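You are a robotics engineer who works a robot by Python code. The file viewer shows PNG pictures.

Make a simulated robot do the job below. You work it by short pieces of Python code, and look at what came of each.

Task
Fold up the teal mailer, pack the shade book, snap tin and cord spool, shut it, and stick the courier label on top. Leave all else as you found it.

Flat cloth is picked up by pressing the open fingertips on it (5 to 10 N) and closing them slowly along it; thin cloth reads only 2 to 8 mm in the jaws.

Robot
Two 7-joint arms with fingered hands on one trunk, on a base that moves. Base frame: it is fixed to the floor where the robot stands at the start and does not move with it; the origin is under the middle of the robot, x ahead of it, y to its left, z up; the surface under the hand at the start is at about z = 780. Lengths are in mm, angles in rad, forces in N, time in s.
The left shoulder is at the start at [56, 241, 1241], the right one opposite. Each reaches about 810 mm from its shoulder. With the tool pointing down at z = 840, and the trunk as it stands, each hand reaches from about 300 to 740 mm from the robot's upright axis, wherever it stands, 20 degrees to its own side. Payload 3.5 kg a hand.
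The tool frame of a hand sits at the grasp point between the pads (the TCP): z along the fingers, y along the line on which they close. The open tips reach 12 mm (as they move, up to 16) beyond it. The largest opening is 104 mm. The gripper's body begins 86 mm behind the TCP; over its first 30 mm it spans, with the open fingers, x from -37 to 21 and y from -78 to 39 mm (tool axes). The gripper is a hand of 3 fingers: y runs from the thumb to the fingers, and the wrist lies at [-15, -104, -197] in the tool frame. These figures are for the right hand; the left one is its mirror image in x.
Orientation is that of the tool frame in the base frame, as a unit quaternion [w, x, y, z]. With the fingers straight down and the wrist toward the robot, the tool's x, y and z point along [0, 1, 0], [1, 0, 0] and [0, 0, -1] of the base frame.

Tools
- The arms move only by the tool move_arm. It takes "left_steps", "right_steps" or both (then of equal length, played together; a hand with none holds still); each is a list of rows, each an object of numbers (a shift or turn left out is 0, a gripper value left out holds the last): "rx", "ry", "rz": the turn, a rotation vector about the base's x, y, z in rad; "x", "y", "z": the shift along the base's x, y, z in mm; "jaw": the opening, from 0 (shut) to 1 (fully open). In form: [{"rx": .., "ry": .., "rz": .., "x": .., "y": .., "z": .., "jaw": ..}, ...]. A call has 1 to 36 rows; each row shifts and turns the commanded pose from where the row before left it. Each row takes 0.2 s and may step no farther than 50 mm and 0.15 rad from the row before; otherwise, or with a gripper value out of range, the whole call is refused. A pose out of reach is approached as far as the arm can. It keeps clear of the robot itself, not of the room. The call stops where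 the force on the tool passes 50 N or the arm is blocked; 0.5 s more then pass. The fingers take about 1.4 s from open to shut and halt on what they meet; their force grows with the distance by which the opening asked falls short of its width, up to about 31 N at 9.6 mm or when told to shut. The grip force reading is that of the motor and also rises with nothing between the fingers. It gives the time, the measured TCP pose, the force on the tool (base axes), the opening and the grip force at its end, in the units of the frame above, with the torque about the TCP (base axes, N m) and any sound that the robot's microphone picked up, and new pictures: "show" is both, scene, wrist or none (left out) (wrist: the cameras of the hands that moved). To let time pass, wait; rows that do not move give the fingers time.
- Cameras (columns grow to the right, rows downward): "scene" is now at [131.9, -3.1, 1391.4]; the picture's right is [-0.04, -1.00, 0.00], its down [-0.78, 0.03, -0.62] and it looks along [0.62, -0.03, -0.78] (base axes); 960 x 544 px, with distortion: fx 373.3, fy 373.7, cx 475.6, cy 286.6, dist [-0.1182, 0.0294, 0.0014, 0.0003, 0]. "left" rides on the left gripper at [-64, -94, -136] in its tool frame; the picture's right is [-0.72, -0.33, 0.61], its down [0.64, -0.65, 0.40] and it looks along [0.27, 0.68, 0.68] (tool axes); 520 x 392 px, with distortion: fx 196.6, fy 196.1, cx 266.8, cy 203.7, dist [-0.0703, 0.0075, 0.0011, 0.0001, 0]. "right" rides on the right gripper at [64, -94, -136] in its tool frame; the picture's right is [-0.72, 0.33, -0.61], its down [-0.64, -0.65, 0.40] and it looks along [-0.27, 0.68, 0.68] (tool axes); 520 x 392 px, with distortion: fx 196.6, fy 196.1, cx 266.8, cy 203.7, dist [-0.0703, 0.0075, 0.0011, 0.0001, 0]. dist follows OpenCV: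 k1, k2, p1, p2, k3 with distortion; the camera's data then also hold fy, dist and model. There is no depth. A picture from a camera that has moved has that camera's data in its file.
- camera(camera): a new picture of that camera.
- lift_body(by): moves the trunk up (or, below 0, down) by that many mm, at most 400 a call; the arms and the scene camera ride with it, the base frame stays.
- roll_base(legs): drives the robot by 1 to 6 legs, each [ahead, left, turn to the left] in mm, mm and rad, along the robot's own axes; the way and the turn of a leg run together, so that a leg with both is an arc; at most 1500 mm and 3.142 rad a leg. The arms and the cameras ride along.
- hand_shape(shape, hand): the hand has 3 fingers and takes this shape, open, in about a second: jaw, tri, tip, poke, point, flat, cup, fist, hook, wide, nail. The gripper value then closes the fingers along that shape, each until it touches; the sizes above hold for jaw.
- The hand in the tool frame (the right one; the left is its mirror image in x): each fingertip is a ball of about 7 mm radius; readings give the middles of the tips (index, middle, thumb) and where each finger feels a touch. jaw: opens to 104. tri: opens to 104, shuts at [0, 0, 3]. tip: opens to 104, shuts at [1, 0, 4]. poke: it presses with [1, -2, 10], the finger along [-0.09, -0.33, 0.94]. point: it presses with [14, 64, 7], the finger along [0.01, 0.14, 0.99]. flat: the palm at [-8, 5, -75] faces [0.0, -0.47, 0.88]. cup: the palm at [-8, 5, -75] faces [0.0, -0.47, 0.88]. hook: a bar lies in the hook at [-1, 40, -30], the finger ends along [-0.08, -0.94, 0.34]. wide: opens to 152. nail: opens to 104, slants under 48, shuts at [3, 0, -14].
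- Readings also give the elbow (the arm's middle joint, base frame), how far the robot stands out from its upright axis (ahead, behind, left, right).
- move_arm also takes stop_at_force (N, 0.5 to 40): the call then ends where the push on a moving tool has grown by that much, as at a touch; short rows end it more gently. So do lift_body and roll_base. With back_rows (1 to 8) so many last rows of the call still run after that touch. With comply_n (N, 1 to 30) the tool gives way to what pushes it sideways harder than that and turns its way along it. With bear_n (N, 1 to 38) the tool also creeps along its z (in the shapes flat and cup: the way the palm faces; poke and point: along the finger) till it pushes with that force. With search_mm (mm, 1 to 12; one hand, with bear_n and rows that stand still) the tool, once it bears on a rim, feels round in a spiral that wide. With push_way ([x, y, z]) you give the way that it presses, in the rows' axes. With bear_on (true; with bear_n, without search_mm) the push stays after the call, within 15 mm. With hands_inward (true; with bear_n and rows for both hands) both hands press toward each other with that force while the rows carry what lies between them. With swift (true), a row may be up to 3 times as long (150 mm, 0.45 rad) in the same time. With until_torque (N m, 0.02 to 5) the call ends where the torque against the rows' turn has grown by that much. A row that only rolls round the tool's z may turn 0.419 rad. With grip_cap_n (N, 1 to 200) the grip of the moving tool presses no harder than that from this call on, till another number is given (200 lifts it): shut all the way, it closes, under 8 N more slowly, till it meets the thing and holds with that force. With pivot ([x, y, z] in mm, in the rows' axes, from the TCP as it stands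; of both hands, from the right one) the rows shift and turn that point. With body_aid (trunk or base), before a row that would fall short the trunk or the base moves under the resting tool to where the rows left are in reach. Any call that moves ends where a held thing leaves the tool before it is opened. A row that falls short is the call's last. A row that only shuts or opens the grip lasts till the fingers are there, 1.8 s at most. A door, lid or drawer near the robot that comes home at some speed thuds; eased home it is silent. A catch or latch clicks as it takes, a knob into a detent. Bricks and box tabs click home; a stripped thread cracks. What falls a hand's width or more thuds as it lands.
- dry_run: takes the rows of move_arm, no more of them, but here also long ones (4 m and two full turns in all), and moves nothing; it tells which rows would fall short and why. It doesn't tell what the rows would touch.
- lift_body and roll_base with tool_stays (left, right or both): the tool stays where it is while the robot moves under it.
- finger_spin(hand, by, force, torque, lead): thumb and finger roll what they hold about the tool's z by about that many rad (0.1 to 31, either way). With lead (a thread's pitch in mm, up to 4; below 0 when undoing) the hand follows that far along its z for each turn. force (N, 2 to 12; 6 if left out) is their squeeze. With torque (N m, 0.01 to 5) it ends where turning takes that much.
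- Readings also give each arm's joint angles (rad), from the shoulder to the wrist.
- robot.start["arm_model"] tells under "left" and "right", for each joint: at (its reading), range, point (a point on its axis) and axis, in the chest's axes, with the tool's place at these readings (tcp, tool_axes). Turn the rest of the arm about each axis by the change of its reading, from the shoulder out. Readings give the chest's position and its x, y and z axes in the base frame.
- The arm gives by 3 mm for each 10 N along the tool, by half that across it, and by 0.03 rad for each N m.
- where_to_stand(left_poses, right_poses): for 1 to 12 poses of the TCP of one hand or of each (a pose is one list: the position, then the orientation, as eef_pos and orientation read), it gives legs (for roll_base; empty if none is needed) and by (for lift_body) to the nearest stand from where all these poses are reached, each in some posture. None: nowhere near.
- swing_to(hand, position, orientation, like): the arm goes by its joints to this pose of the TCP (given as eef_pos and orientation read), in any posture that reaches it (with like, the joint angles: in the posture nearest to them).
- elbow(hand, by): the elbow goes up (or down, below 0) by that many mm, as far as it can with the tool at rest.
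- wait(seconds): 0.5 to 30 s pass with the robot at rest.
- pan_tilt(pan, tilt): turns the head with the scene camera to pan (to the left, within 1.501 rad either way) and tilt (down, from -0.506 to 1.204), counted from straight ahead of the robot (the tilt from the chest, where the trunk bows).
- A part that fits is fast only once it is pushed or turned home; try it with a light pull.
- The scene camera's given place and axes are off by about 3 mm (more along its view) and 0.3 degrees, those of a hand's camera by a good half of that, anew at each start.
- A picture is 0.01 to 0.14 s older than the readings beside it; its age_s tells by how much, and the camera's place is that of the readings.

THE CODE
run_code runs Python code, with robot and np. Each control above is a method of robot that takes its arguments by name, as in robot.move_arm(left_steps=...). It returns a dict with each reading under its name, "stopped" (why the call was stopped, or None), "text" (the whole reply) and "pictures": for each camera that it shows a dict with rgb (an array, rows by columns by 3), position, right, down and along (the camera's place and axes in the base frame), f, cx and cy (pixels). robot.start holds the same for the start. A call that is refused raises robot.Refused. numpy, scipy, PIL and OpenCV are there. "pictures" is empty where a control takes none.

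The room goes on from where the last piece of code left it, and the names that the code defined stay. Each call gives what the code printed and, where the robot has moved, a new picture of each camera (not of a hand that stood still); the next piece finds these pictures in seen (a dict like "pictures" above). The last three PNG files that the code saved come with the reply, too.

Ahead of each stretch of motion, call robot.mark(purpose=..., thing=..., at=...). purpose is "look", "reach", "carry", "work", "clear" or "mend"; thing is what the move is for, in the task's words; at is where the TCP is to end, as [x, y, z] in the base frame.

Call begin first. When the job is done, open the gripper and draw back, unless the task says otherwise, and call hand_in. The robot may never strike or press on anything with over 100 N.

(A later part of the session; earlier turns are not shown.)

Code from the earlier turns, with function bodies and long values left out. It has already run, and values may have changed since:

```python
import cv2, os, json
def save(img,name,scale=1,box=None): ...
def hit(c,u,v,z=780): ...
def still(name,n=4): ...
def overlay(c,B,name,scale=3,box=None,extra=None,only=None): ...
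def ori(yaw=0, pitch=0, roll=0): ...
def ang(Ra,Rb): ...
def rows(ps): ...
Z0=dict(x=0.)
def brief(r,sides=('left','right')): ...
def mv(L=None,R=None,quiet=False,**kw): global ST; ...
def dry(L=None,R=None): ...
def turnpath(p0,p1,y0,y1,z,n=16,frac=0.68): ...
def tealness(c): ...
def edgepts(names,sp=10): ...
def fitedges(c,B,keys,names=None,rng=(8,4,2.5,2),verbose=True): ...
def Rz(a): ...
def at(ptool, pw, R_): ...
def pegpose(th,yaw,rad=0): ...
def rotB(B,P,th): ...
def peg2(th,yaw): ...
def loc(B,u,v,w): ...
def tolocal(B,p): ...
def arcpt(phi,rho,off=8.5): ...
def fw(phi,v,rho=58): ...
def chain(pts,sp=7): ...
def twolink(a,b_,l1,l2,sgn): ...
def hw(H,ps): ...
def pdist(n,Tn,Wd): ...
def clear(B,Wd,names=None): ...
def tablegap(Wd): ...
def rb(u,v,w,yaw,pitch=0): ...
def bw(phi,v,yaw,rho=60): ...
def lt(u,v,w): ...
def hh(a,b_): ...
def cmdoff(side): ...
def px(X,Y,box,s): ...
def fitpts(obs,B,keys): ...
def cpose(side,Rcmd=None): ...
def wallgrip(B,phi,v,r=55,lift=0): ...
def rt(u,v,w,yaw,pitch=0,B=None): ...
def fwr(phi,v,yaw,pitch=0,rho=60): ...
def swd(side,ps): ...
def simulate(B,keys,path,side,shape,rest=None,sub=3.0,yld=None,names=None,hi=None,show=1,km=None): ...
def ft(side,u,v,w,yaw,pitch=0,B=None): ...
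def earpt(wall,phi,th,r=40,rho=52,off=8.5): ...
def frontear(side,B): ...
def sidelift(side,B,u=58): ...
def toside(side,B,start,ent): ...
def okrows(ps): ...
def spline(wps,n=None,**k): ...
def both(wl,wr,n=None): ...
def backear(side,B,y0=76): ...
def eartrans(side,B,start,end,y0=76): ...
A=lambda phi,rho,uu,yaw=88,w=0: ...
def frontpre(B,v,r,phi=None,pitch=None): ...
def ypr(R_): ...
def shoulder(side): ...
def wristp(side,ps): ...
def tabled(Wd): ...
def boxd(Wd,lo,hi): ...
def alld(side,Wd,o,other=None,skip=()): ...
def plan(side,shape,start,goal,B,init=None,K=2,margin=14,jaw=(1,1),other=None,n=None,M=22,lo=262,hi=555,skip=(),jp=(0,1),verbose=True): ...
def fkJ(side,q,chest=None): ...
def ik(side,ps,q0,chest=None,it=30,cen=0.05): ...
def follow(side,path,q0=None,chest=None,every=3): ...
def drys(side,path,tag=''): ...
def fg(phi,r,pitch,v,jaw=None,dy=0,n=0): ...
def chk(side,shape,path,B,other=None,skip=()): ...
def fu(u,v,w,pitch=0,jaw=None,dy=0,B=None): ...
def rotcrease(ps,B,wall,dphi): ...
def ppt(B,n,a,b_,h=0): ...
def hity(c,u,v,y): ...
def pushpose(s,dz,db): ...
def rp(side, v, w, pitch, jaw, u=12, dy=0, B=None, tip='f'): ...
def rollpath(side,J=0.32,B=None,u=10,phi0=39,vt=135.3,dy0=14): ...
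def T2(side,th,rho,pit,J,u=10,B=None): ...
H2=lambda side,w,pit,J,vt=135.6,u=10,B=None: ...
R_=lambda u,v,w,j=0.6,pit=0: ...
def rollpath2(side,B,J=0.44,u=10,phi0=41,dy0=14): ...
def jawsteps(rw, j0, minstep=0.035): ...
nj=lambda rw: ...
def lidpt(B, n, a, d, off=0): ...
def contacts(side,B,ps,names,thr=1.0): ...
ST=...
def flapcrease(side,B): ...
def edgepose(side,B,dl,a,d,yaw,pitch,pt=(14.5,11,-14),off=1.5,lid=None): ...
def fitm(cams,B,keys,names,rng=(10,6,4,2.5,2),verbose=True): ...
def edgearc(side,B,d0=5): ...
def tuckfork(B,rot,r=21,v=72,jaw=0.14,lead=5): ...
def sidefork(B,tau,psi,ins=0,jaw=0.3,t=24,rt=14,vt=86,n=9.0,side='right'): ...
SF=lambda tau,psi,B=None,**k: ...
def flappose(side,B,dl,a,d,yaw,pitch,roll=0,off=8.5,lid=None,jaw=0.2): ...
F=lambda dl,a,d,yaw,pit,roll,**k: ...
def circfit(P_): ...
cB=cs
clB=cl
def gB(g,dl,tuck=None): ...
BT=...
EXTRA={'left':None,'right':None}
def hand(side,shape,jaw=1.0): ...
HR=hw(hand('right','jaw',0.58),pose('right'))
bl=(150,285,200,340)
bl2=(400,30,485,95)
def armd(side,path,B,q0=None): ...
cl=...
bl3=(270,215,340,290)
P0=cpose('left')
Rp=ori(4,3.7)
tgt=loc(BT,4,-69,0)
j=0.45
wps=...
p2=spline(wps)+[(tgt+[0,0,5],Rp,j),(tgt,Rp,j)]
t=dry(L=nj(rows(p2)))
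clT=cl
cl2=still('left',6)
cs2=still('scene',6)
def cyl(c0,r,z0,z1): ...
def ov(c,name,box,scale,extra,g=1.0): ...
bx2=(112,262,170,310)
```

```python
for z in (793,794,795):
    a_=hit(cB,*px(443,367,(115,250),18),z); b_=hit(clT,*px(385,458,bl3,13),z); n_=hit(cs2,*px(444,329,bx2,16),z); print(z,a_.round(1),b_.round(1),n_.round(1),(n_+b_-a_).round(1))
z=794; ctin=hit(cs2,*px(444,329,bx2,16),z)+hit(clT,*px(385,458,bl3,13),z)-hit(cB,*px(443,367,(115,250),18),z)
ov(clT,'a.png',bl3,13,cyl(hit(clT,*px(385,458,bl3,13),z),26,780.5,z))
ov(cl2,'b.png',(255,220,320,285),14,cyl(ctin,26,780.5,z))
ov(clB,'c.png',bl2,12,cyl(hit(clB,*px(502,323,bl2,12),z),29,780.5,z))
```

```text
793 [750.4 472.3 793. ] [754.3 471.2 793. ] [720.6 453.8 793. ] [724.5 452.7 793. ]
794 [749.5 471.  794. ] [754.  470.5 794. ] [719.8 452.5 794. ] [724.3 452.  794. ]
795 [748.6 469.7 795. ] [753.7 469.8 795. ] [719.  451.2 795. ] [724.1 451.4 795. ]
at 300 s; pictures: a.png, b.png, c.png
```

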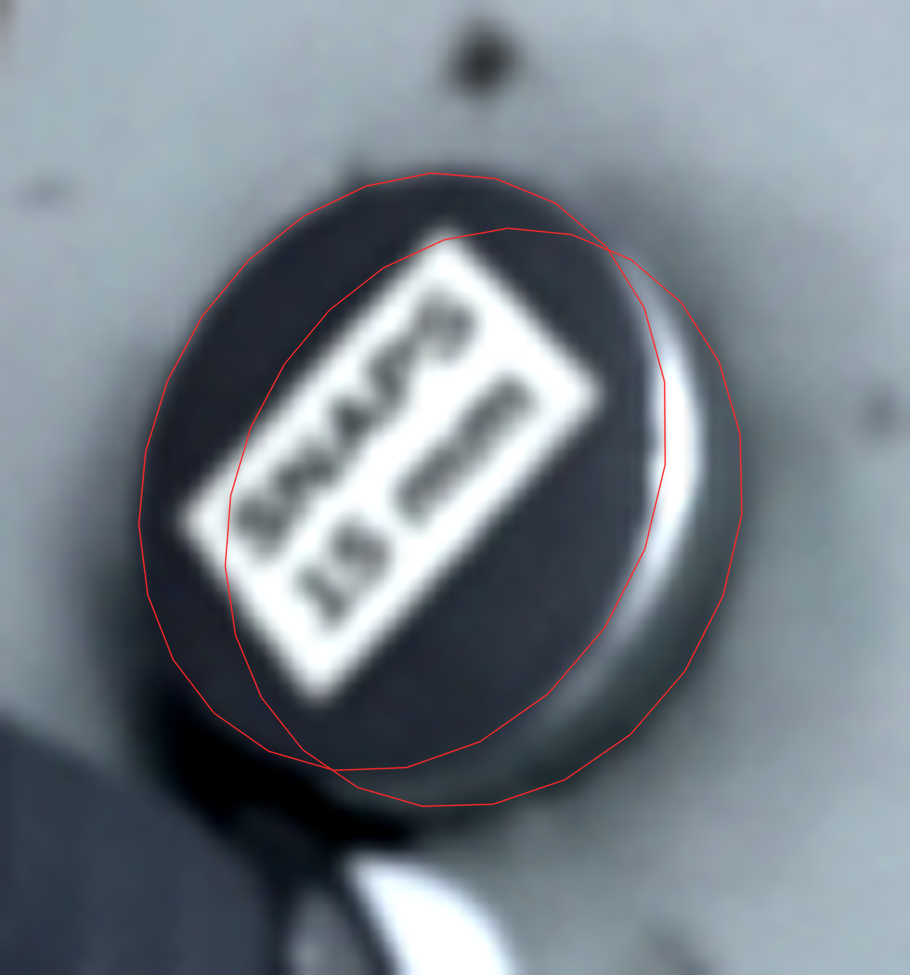

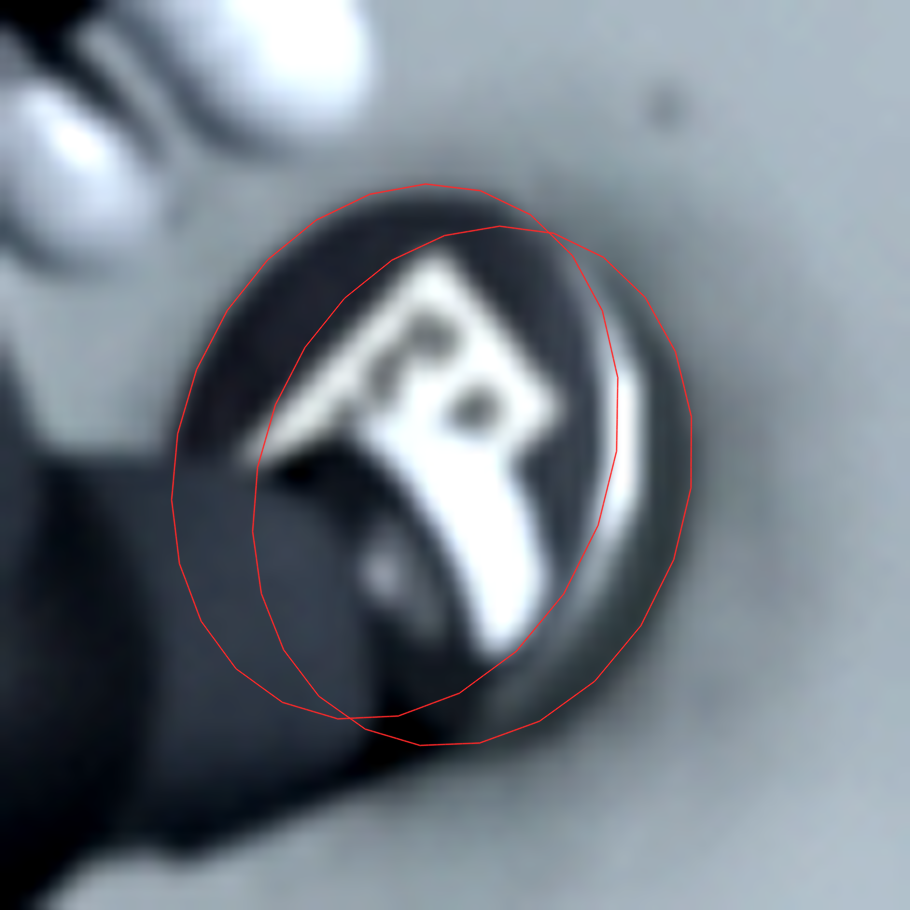

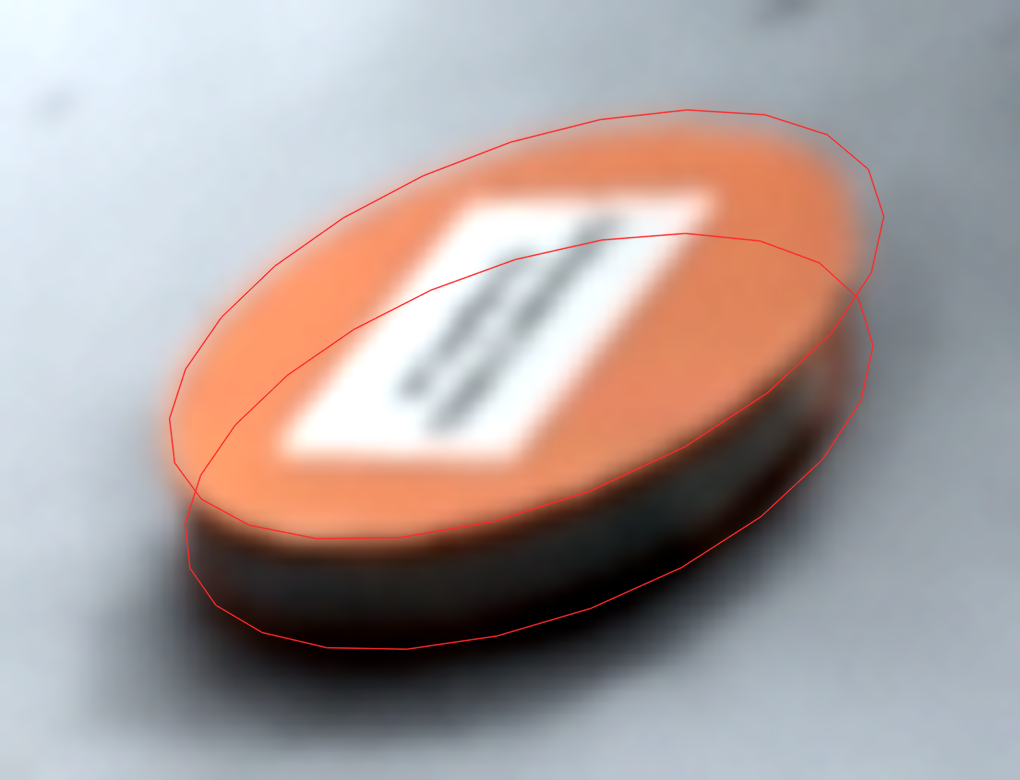

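```python
EX_tin=EXTRA['left']; EXTRA['left']=None
P0=cpose('left')
Rg=ori(38,0.6); g=(np.array([724.3,451.6,792.4])-Rg@np.array([1.3,-1,0]),Rg)
p2=spline([P0,(g[0]+[-3,-12,52],Rg),(g[0]+[0,-1,24],Rg),g],8)
rw=rows(p2); rw[0]['jaw']=0.72
print(swd('left',g)); t=dry(L=rw)
robot.mark(purpose='mend',thing='snap tin',at=[float(v) for v in g[0].round()])
mv(L=rw); print(ST['left_fingertips'],ST.get('left_touch'))
cl=still('left'); ov(cl,'a.png',(220,180,340,310),8,cyl((724.3,451.6),26,780.5,794))
```

```text
547
DRY: every row is in reach
left fingertips at the last pose, as now bent (base frame): [[743.0, 457.0, 790.0], [736.0, 473.0, 790.0], [714.0, 440.0, 791.0]]
t 301.8 stopped: None
left [726.3 450.6 793. ] z-axis [0.01, 0.01, -1.0] y-axis [0.79, 0.62, 0.01] F [0.0, 0.3, -0.2] M [0.04, -0.01, 0.0] w 77.0 g 0.0 q [1.46, 1.1, -1.7, 0.91, 1.25, -0.63, 0.76] elbow [384.2, 314.9, 1088.8]
right [ 596.4 -390.3  945.3] z-axis [0.17, 0.7, -0.69] y-axis [0.15, 0.68, 0.72] F [0.0, 0.5, -0.1] M [-0.03, 0.03, -0.01] w 59.2 g 0.1 q [0.47, 1.13, -0.41, 1.83, 2.55, -0.95, -1.47] elbow [296.8, -688.0, 1011.7]
  >> left joints allow a turn about the tool's z of: [0.175, -0.873]
[[-5.8, 43.5, 4.6], [10.8, 43.8, 3.8], [-0.6, -46.3, 3.0]] None
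at 302 s; pictures: scene, left, a.png
```

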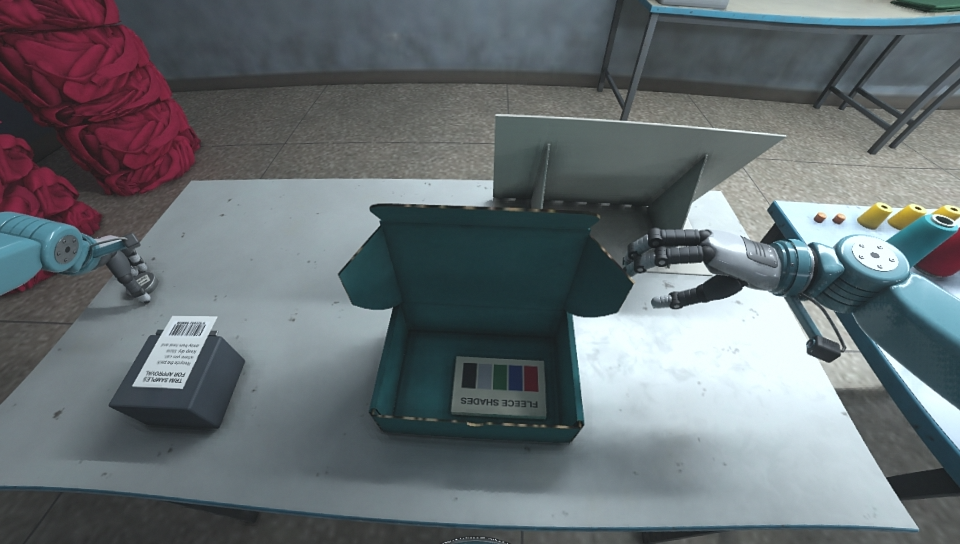

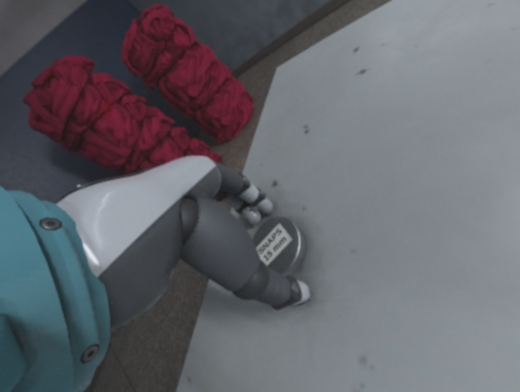

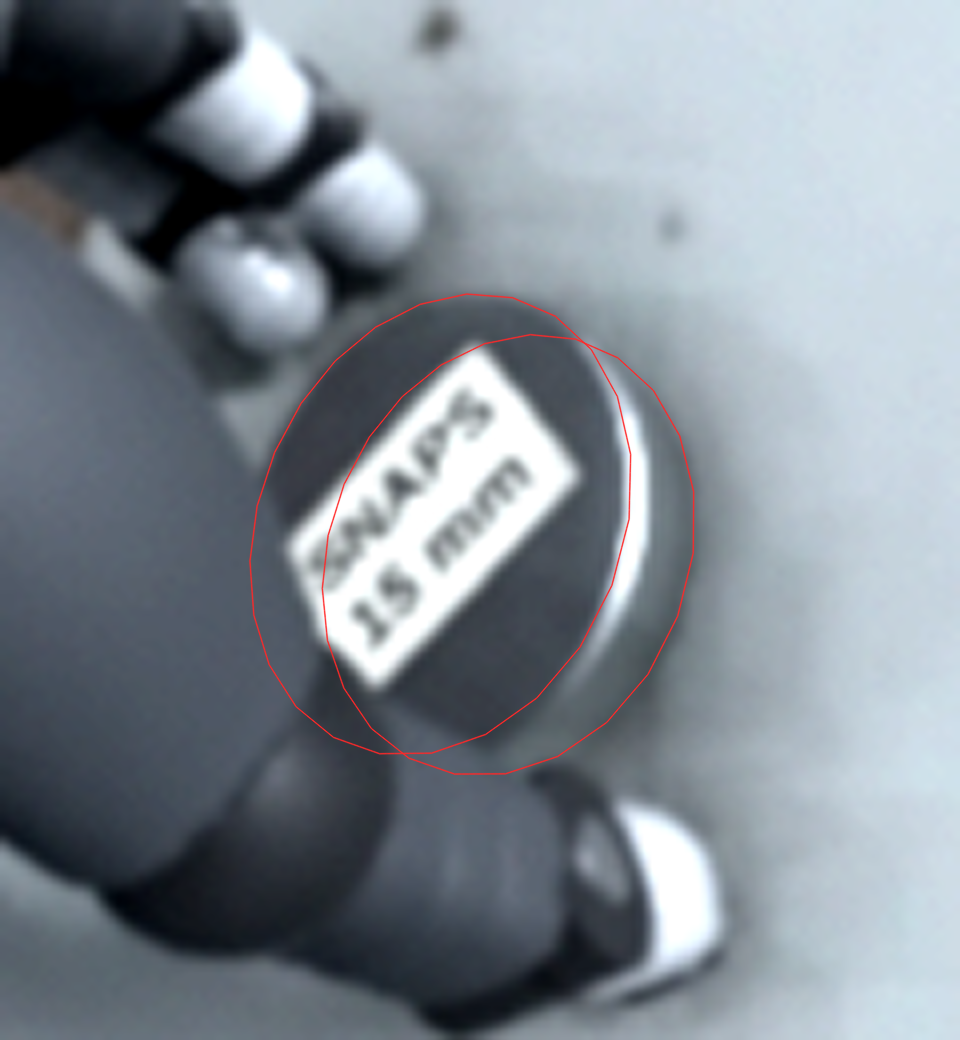

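```python
robot.mark(purpose='mend',thing='snap tin',at=[726,451,792])
mv(L=[dict(z=-1.0),dict(jaw=0.3),Z0,Z0],grip_cap_n=16); print(ST['left_fingertips'],ST.get('left_touch'))
```

```text
t 303.2 stopped: None
left [725.5 451.3 791.7] z-axis [0.01, 0.0, -1.0] y-axis [0.79, 0.62, 0.01] F [-0.9, 0.2, 1.5] M [-0.05, 0.06, 0.02] w 45.4 g 16.3 q [1.46, 1.1, -1.7, 0.9, 1.25, -0.63, 0.75] elbow [384.2, 314.9, 1088.8]
right [ 596.2 -390.4  945.3] z-axis [0.17, 0.7, -0.69] y-axis [0.15, 0.68, 0.72] F [0.4, 0.1, -0.6] M [-0.01, -0.03, -0.02] w 59.2 g 0.1 q [0.47, 1.13, -0.41, 1.83, 2.55, -0.95, -1.47] elbow [296.8, -688.0, 1011.7]
  >> left_mean force: [-0.02, 0.0, 1.06]
  >> left_touch: [[-3.9, 25.0, 3.7], [9.9, 24.9, 4.3], [-1.0, -27.4, 4.8]]
  >> right_mean force: [0.03, 0.07, -0.03]
  >> left joints allow a turn about the tool's z of: [0.175, -0.873]
[[-6.6, 29.7, 4.3], [12.4, 29.2, 4.1], [-1.6, -31.2, 2.7]] [[-3.9, 25.0, 3.7], [9.9, 24.9, 4.3], [-1.0, -27.4, 4.8]]
at 303 s; pictures: scene, left
```

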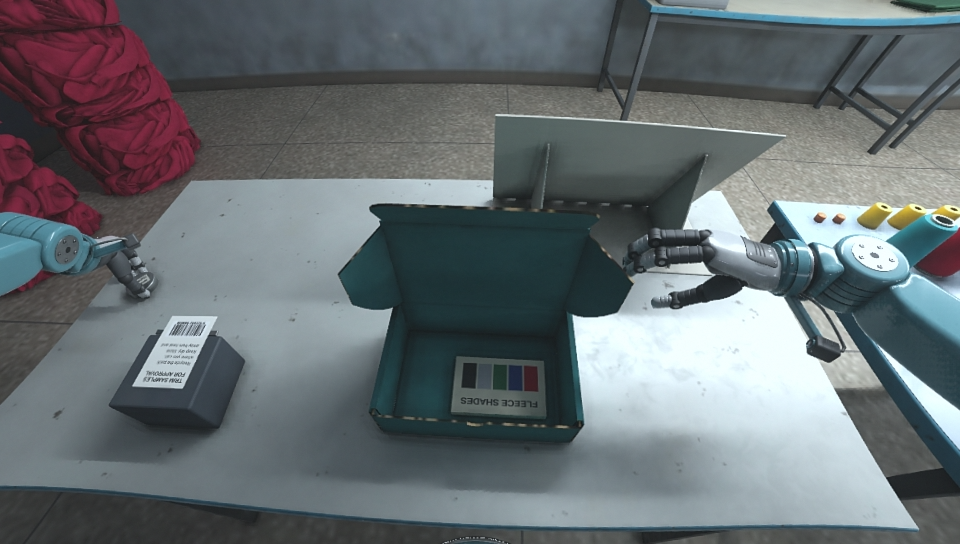

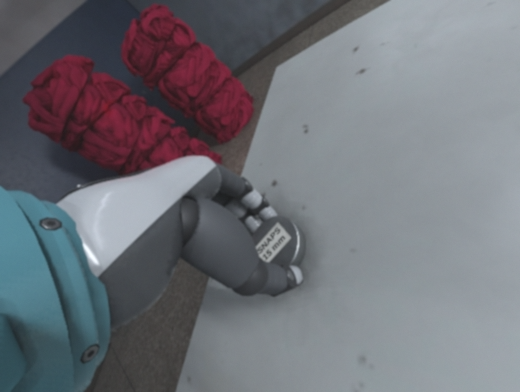

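```python
robot.mark(purpose='carry',thing='snap tin',at=[724,449,804])
mv(L=[dict(z=5),dict(z=7,x=-1,y=-2)]); print(ST['left_fingertips'],ST.get('left_touch'))
cl3=still('left'); save(np.hstack([cl['rgb'][180:310,220:340],cl3['rgb'][180:310,220:340]]),'a.png',6)
```

```text
t 304.1 stopped: None
left [723.4 449.5 803. ] z-axis [0.01, 0.01, -1.0] y-axis [0.79, 0.62, 0.01] F [-0.1, -0.9, -0.3] M [0.0, 0.0, 0.0] w 43.9 g 16.3 q [1.49, 1.13, -1.7, 0.95, 1.22, -0.66, 0.78] elbow [380.1, 317.0, 1095.1]
right [ 596.4 -390.2  945.3] z-axis [0.17, 0.7, -0.69] y-axis [0.15, 0.68, 0.72] F [0.4, 0.1, -0.6] M [0.06, 0.0, 0.0] w 59.2 g 0.1 q [0.47, 1.13, -0.41, 1.83, 2.55, -0.95, -1.47] elbow [296.8, -688.0, 1011.7]
  >> left_touch: [[-5.4, 23.6, 4.2], [9.9, 24.1, 5.3], [-0.7, -28.6, 4.0]]
  >> left joints allow a turn about the tool's z of: [0.175, -0.873]
[[-5.9, 28.5, 4.4], [10.6, 27.5, 4.4], [0.4, -32.4, 3.1]] [[-5.4, 23.6, 4.2], [9.9, 24.1, 5.3], [-0.7, -28.6, 4.0]]
at 304 s; pictures: scene, left, a.png
```

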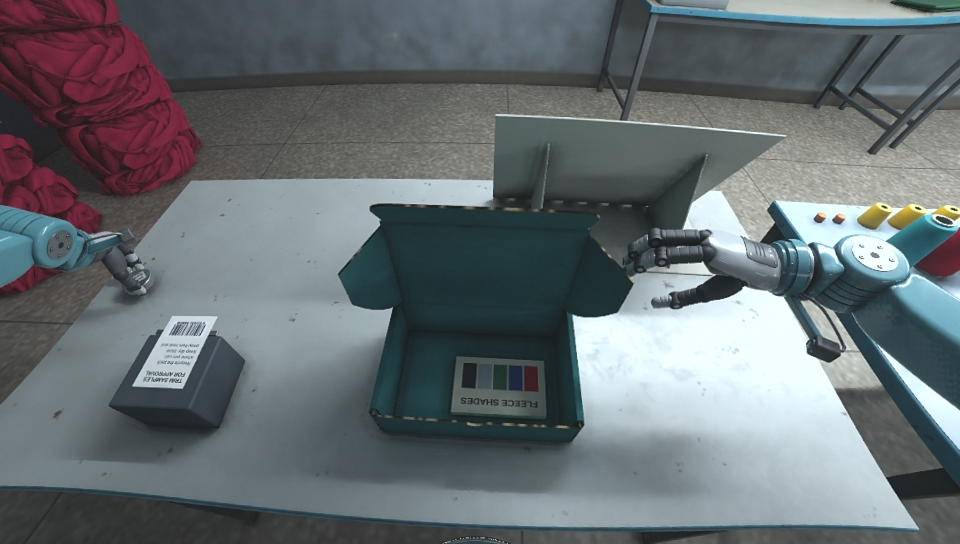

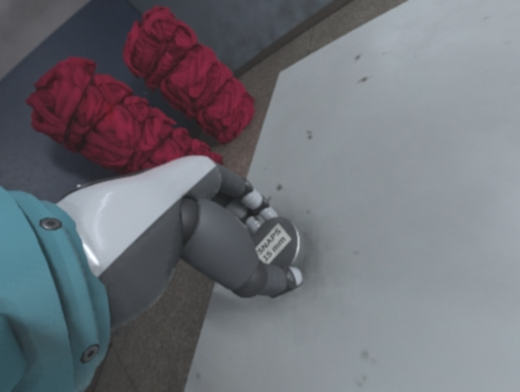

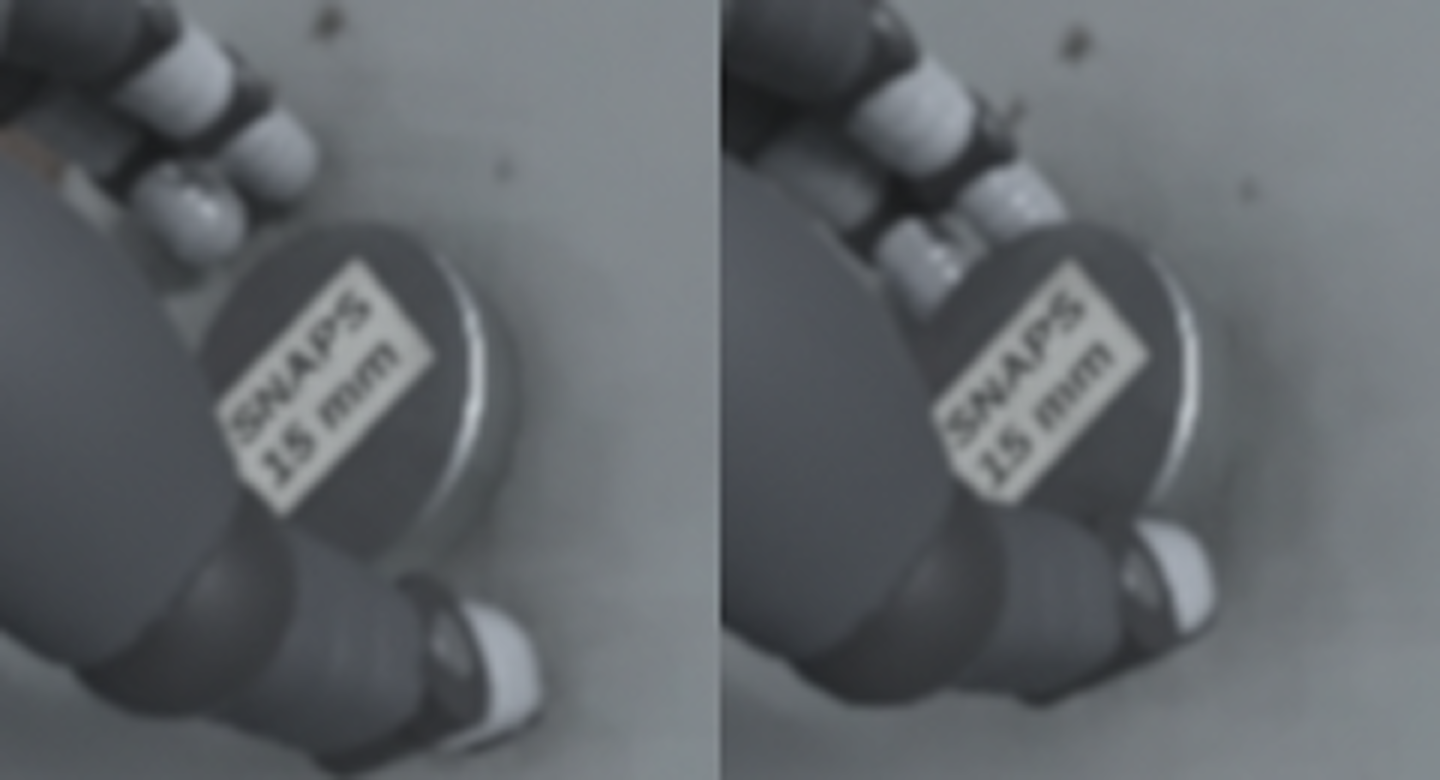

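```python
ST=robot.wait(seconds=1.0); brief(ST); print(ST['left_fingertips'])
cl4=still('left'); cl3g=cv2.cvtColor(cl3['rgb'],cv2.COLOR_RGB2GRAY).astype('f4'); cl4g=cv2.cvtColor(cl4['rgb'],cv2.COLOR_RGB2GRAY).astype('f4')
def labc(c):
    g=cv2.cvtColor(c['rgb'],cv2.COLOR_RGB2GRAY).astype(float)[222:250,268:294]; w=np.clip(g-np.percentile(g,30)-15,0,None); yy,xx=np.mgrid[:w.shape[0],:w.shape[1]]; return ((w*xx).sum()/w.sum()).round(2),((w*yy).sum()/w.sum()).round(2)
print(labc(cl),labc(cl3),labc(cl4))
save(np.hstack([cl3['rgb'][180:310,220:340],cl4['rgb'][180:310,220:340]]),'a.png',6)
```

```text
t 305.1 stopped: None
left [723.4 449.5 803.2] z-axis [0.01, 0.01, -1.0] y-axis [0.79, 0.62, 0.01] F [-0.1, 0.1, 0.1] M [0.0, 0.02, 0.0] w 43.9 g 16.4 q [1.49, 1.13, -1.7, 0.95, 1.22, -0.66, 0.78] elbow [380.1, 317.0, 1095.1]
right [ 596.3 -390.3  945.3] z-axis [0.17, 0.7, -0.69] y-axis [0.15, 0.68, 0.72] F [0.1, -0.3, 0.4] M [-0.02, -0.02, 0.02] w 59.2 g 0.0 q [0.47, 1.13, -0.41, 1.83, 2.55, -0.95, -1.47] elbow [296.8, -688.0, 1011.7]
  >> left_mean force: [-0.3, -0.02, -0.46]
  >> left_touch: [[-4.9, 23.8, 4.5], [9.9, 24.3, 4.5], [-0.2, -27.7, 4.7]]
  >> right_mean force: [0.07, -0.18, -0.11]
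[[-5.9, 28.5, 4.4], [10.6, 27.5, 4.4], [0.4, -32.4, 3.1]]
(np.float64(10.65), np.float64(15.95)) (np.float64(10.22), np.float64(16.18)) (np.float64(10.21), np.float64(16.17))
at 305 s; pictures: scene, a.png
```

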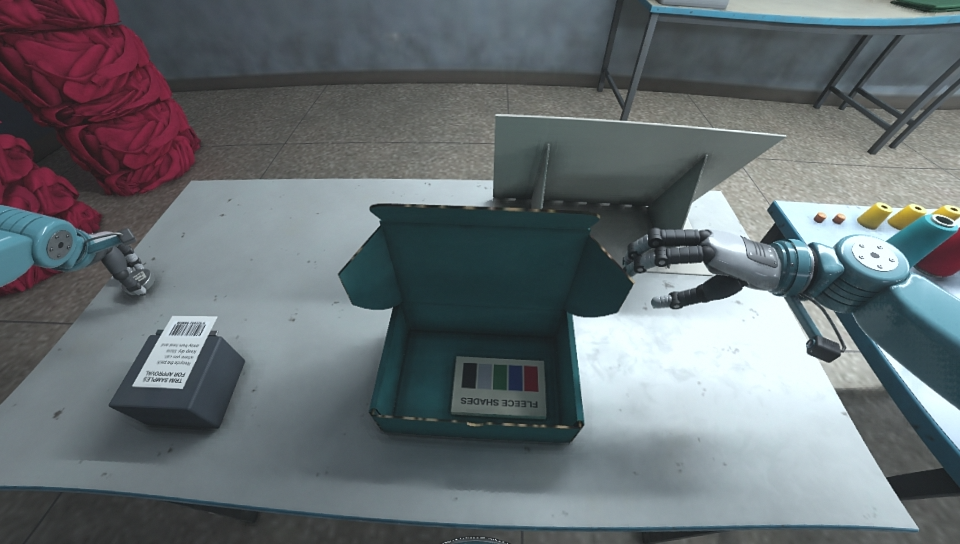

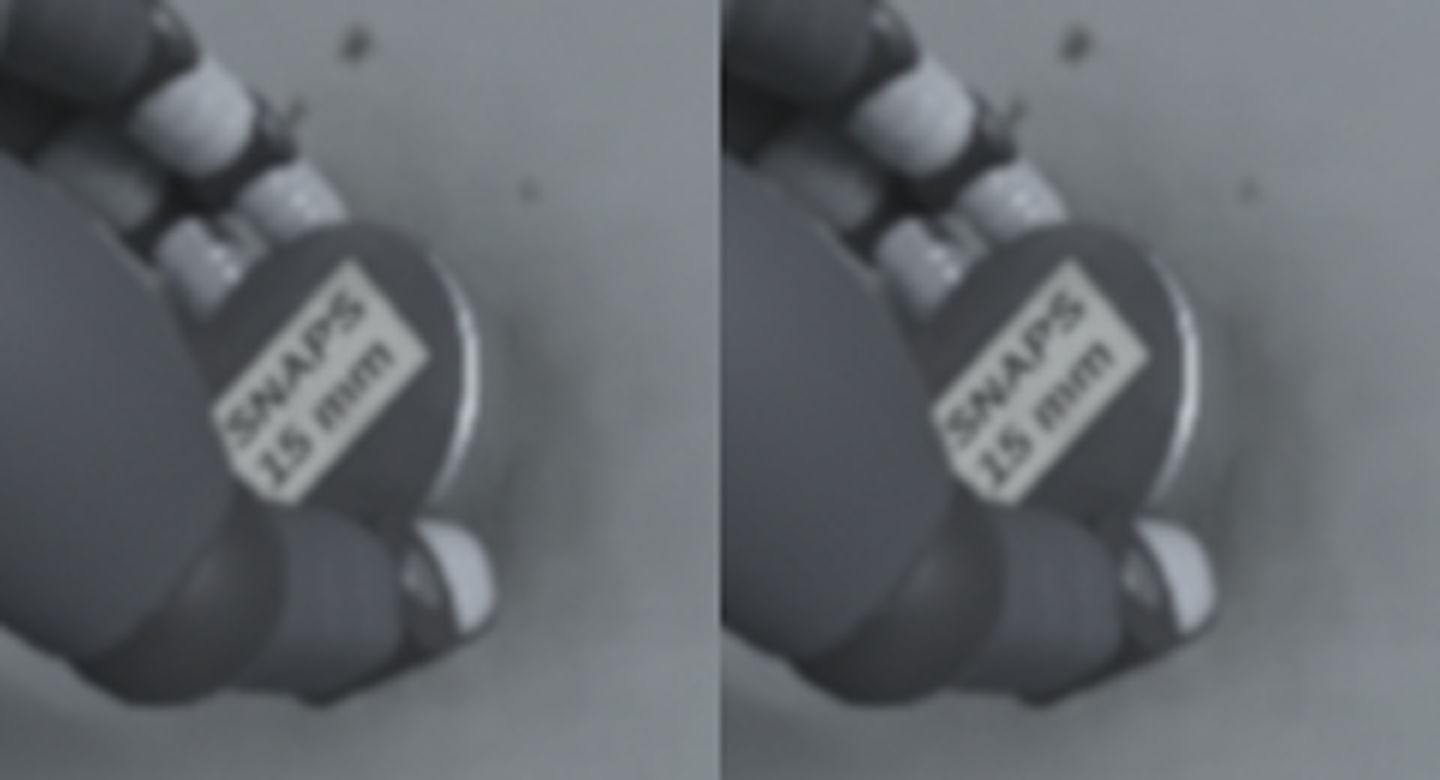

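```python
EXTRA['left']=np.array([(1.5+19*np.cos(t),-2+19*np.sin(t),5.0,7.5) for t in np.linspace(0,2*np.pi,9)[:-1]])
P0=cpose('left'); Rp=ori(4,0.7); tgt=loc(BT,3,-69,0); tgt[2]=792.5+2.8
wps=[P0+(j,),(P0[0]+[-8,-18,36],P0[1],j),(np.array([690,370,882.]),ori(37,-2),j),(np.array([640,270,905.]),ori(34,-8),j),(np.array([560,130,913.]),ori(30,-18),j),(np.array([495,10,912.]),ori(24,-22),j),(np.array([489,-68,908.]),ori(15,-16),j),(np.array([515,-113,883.]),ori(8,-5),j),(tgt+[-2,0,42],ori(4,0),j),(tgt+[0,0,14],Rp,j)]
p2=spline(wps,27)+[(tgt+[0,0,5],Rp,j),(tgt,Rp,j)]
chk('left','jaw',p2,BT,other=HR,skip=('base',))
t=dry(L=nj(rows(p2)))
if 'every row is in reach' in t:
    robot.mark(purpose='carry',thing='snap tin',at=[float(v) for v in tgt.round()])
    mv(L=nj(rows(p2)))
```

```text
table:9/541 table:24/532 table:48/514 table:67/494 table:82/473 obst:64/453 obst:45/433 obst:37/413 obst:33/393 obst:33/375 obst:32/357 obst:32/340 obst:32/324 obst:32/309 obst:40/294 obst:58/277 obst:76/260 tuck:79/247 dustM:61/240 dustM:41/239 dustM:20/238 dustM:21/242 topM:25/247 topM:26/257 topM:23/265 innM:21/277 innM:20/288 table:16/295 table:7/299 table:2/301
DRY: every row is in reach
left fingertips at the last pose, as now bent (base frame): [[571.0, -121.0, 792.0], [570.0, -104.0, 792.0], [510.0, -119.0, 792.0]]
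t 311.4 stopped: None
left [ 542.  -117.6  795.9] z-axis [0.01, -0.0, -1.0] y-axis [1.0, 0.07, 0.01] F [0.8, 0.6, 1.4] M [0.02, 0.02, 0.01] w 43.4 g 16.4 q [1.62, 0.36, -2.04, 2.25, 0.55, -1.6, 2.14] elbow [515.8, 140.2, 1087.8]
right [ 596.3 -390.3  945.3] z-axis [0.17, 0.7, -0.69] y-axis [0.15, 0.68, 0.72] F [0.2, -0.2, 0.1] M [-0.01, -0.01, 0.0] w 59.2 g 0.2 q [0.47, 1.13, -0.41, 1.83, 2.55, -0.95, -1.47] elbow [296.8, -688.0, 1011.7]
  >> left_touch: [[-5.9, 23.8, 4.4], [9.0, 24.0, 4.7], [-0.3, -27.2, 4.3]]
  >> left joints allow a turn about the tool's z of: [1.396, -1.047]
at 311 s; pictures: scene, left
```

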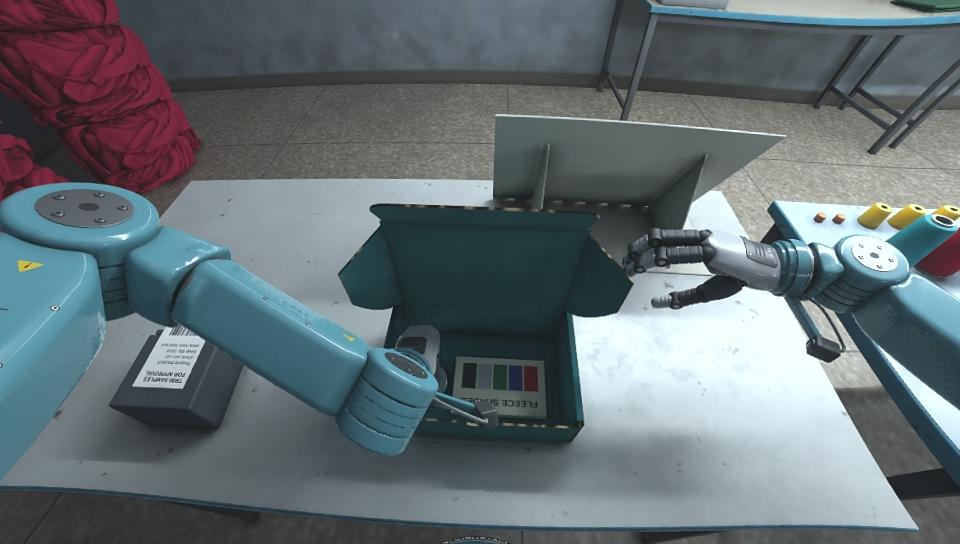

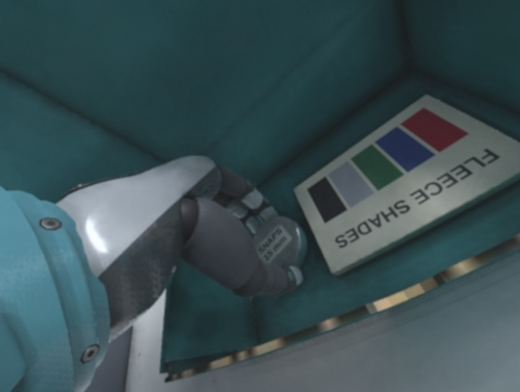

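```python
EXTRA['left']=None
P0=cpose('left'); print(P0[0],ypr(P0[1]))
a1=(P0[0]+[0,0,22],P0[1],0.66); j=0.66
Rs=ori(-30,0.6); hov=(np.array([824,-58,846.]),Rs,0.76)
wps=[a1,(np.array([533,-118,858.]),ori(5,-2),j),(np.array([506,-108,893.]),ori(10,-10),j),(np.array([484,-58,909.]),ori(14,-22),j),(np.array([500,10,905.]),ori(12,-26),j),(np.array([575,50,895.]),ori(2,-18),j),(np.array([690,35,885.]),ori(-15,-7),0.7),(np.array([785,-22,870.]),ori(-26,-1),0.76),hov]
p2=spline(wps); chk('left','jaw',p2,BT,other=HR); armd('left',p2,BT); drys('left',[P0]+p2); print(len(p2), swd('left',(np.array([826,-59,792.]),Rs)))
```

```text
[ 542.  -117.6  795.9] [ 4.   0.8 -0.2]
back:16/292 lid:18/284 front:20/275 topM:24/265 topM:20/257 dustM:17/250 dustM:18/249 dustM:36/259 dustM:47/269 dustM:58/294 tuck:61/317 dustM:51/343 dustM:41/369 dustM:35/395 dustM:31/424 lid:27/452 lid:29/479 lid:40/506 lid:48/520
arm [72, 81, 84, 92, 98, 97, 99, 106, 114, 115, 111, 107, 105, 106, 105, 99, 95, 92, 87]
 every row is in reach
19 535
at 311 s; pictures: scene
```

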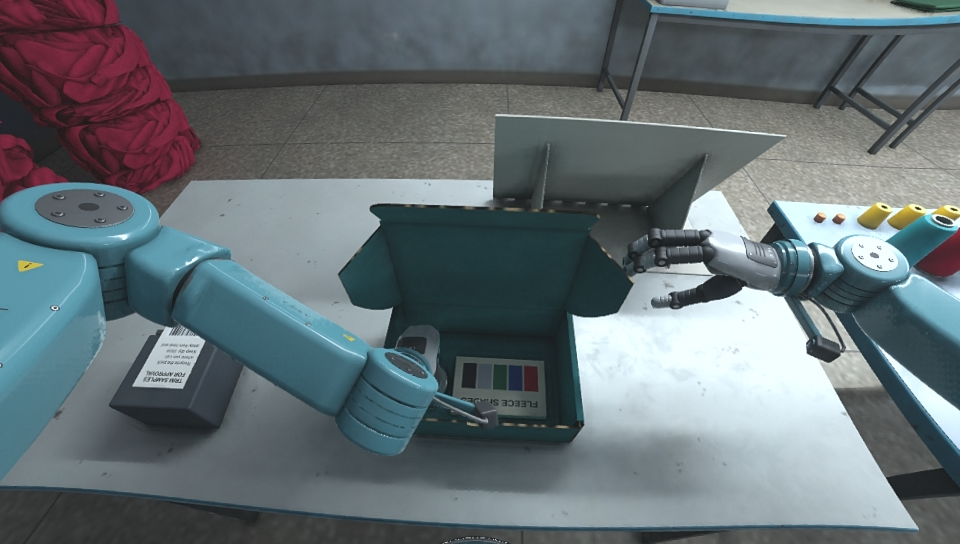

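```python
Rs=ori(-33,0.6); hov=(np.array([824,-58,846.]),Rs,0.76)
wps=[a1,(np.array([532,-119,859.]),ori(5,-2),j),(np.array([503,-110,895.]),ori(11,-11),j),(np.array([477,-58,911.]),ori(16,-24),j),(np.array([494,14,907.]),ori(13,-27),j),(np.array([575,58,895.]),ori(1,-18),j),(np.array([692,44,885.]),ori(-18,-7),0.7),(np.array([787,-16,870.]),ori(-29,-1),0.76),hov]
p2=spline(wps); chk('left','jaw',p2,BT,other=HR)
rw=[dict(z=-0.8),dict(jaw=0.66),dict(z=9),dict(z=13.8)]+jawsteps(rows(p2),0.66)
t=dry(L=rw)
if 'every row is in reach' in t:
    robot.mark(purpose='reach',thing='cord spool',at=[824,-58,846])
    mv(L=rw); cl=still('left'); cs=still('scene'); ov(cl,'a.png',(255,205,345,300),10,cyl((826,-59),28.5,780.5,794)); overlay(cs,BT,'b.png',3,(320,170,660,460))
```

```text
back:16/292 lid:19/285 front:20/275 topM:26/268 topM:24/263 topM:22/253 outM:23/250 dustM:27/248 dustM:44/257 dustM:54/267 dustM:64/290 dustM:69/312 dustM:59/335 dustM:50/359 dustM:45/383 dustM:44/408 dustM:41/436 dustM:38/462 lid:38/487 lid:44/511 lid:49/523
DRY: every row is in reach
left fingertips at the last pose, as now bent (base frame): [[845.0, -79.0, 842.0], [854.0, -63.0, 842.0], [797.0, -39.0, 843.0]]
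t 317.5 stopped: None
left [824.9 -57.7 845.5] z-axis [0.01, -0.0, -1.0] y-axis [0.84, -0.55, 0.01] F [-0.3, -0.4, 0.4] M [0.01, 0.03, 0.03] w 78.5 g 0.0 q [1.57, 0.44, -1.58, 1.1, 1.38, -0.77, 0.13] elbow [510.6, 161.1, 1090.2]
right [ 596.2 -390.2  945.4] z-axis [0.17, 0.7, -0.69] y-axis [0.14, 0.68, 0.72] F [-1.0, 0.3, 0.4] M [0.0, -0.01, 0.01] w 59.2 g 0.0 q [0.47, 1.13, -0.41, 1.83, 2.55, -0.95, -1.47] elbow [296.8, -688.0, 1011.7]
  >> left joints allow a turn about the tool's z of: [0.524, -1.571]
at 318 s; pictures: scene, left, a.png, b.png
```

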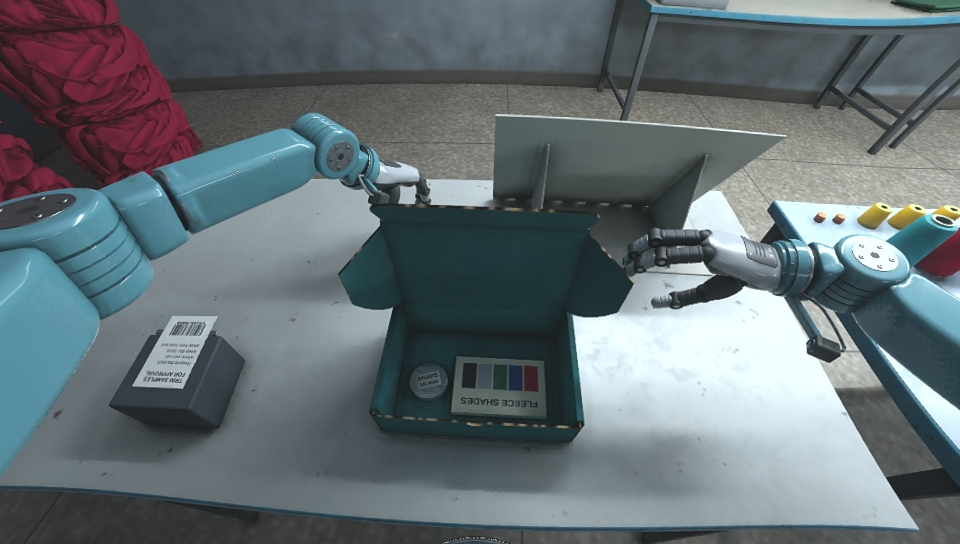

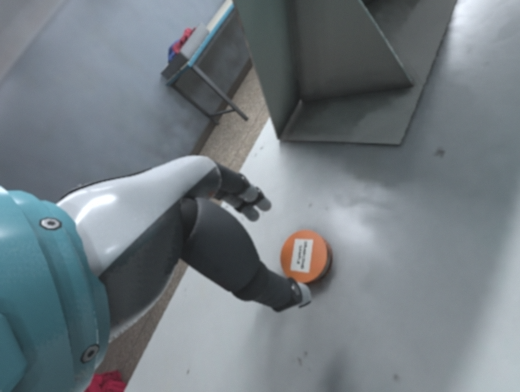

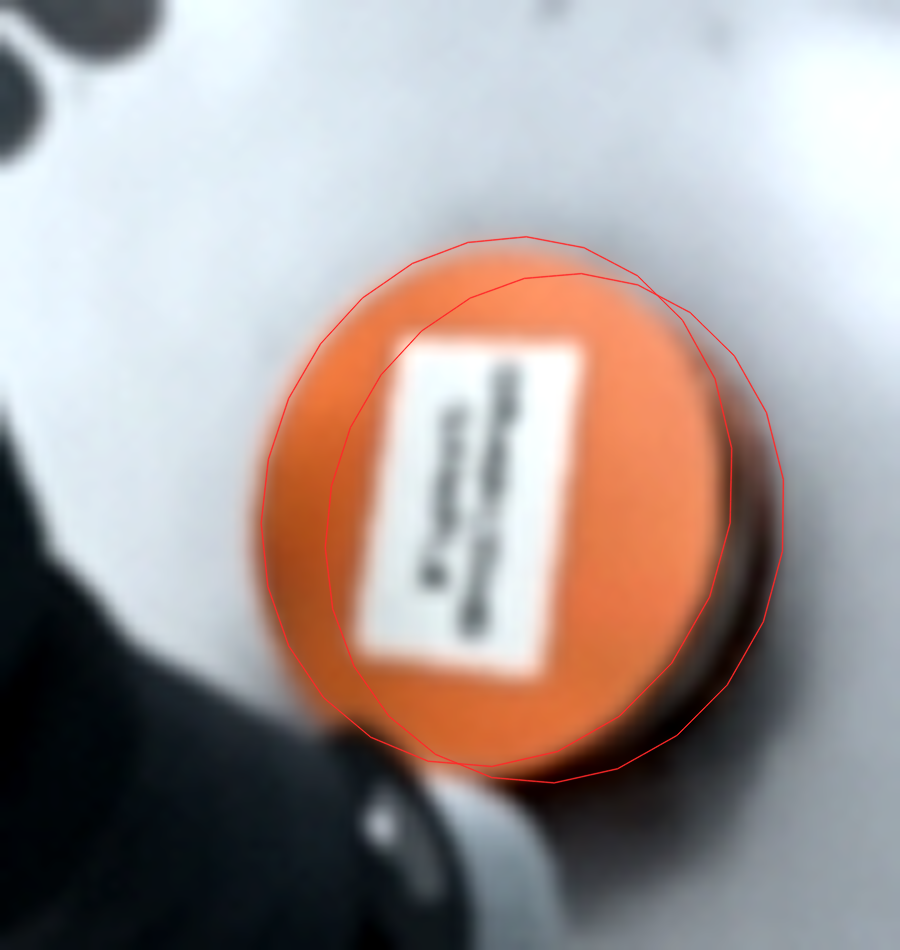

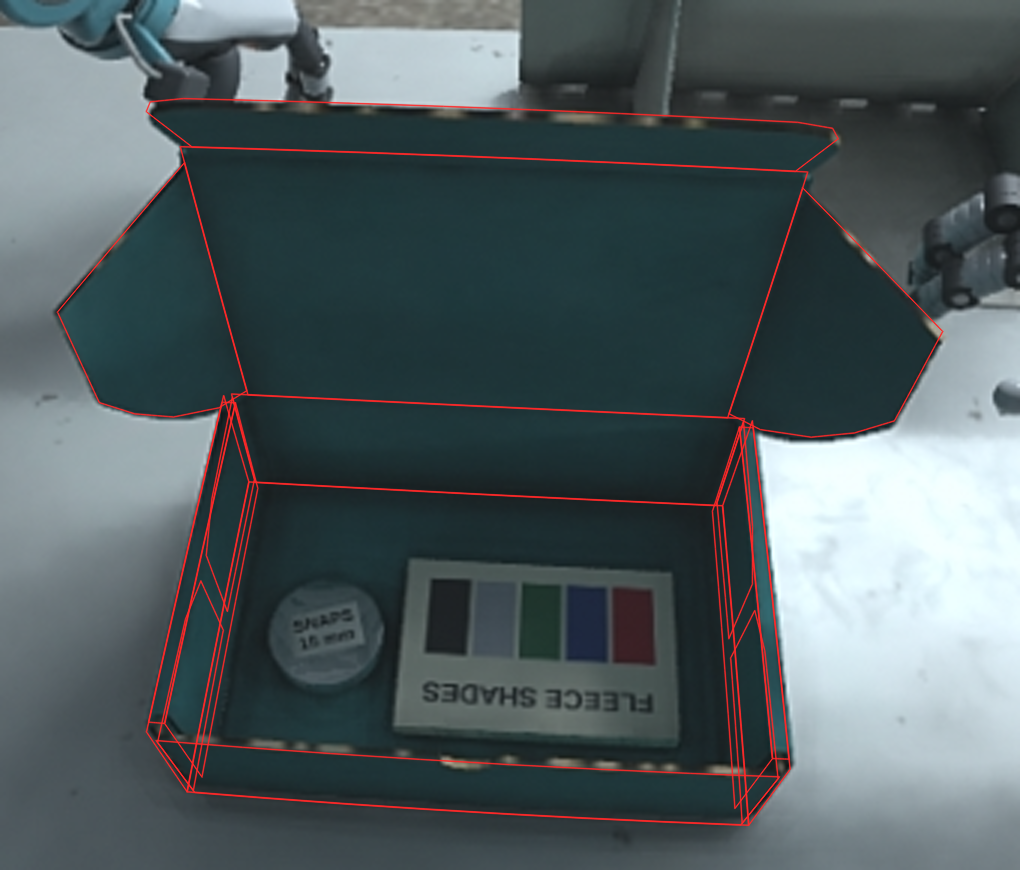

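```python
b4=(255,205)
for z in (792,794,796): print(z,circfit(np.array([hit(cl,*px(*q,b4,10),z) for q in ((510,250),(370,297),(280,410),(250,530),(280,670),(520,768),(650,680),(720,510),(680,330))])))
csp=circfit(np.array([hit(cl,*px(*q,b4,10),794) for q in ((510,250),(370,297),(280,410),(250,530),(280,670),(520,768),(650,680),(720,510),(680,330))]))[0]
P0=cpose('left'); g=(np.r_[csp,792.0]-Rs@np.array([1.3,-1,0]),Rs)
p2=spline([P0,(g[0]+[0,0,24],Rs),g],6)
robot.mark(purpose='reach',thing='cord spool',at=[float(v) for v in g[0].round()])
mv(L=rows(p2)+[Z0,dict(jaw=0.33),Z0,Z0],grip_cap_n=16); print(ST['left_fingertips'])
```

```text
792 (array([827.9, -57.4]), np.float64(57.6))
794 (array([826.6, -57.4]), np.float64(57.0))
796 (array([825.4, -57.4]), np.float64(56.4))
t 320.6 stopped: None
left [827.6 -58.6 791.2] z-axis [0.01, -0.0, -1.0] y-axis [0.84, -0.55, 0.01] F [0.6, -0.4, 0.5] M [0.01, -0.03, 0.0] w 44.1 g 16.2 q [1.48, 0.38, -1.61, 0.98, 1.39, -0.67, 0.06] elbow [510.7, 143.2, 1060.2]
right [ 596.3 -390.3  945.3] z-axis [0.17, 0.7, -0.69] y-axis [0.15, 0.68, 0.72] F [0.4, -1.2, -0.9] M [0.0, 0.02, 0.0] w 59.2 g 0.1 q [0.47, 1.12, -0.41, 1.83, 2.55, -0.95, -1.47] elbow [296.8, -688.0, 1011.7]
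  >> left_mean force: [-0.26, 0.25, -0.29]
  >> left_touch: [[-5.8, 25.1, 3.2], [8.8, 23.9, 4.6], [-0.1, -25.5, 1.4]]
  >> right_mean force: [0.09, 0.02, 0.07]
  >> left joints allow a turn about the tool's z of: [0.0, -1.571]
[[-6.3, 28.9, 4.2], [11.5, 27.4, 4.3], [0.2, -31.9, 3.1]]
at 321 s; pictures: scene, left
```

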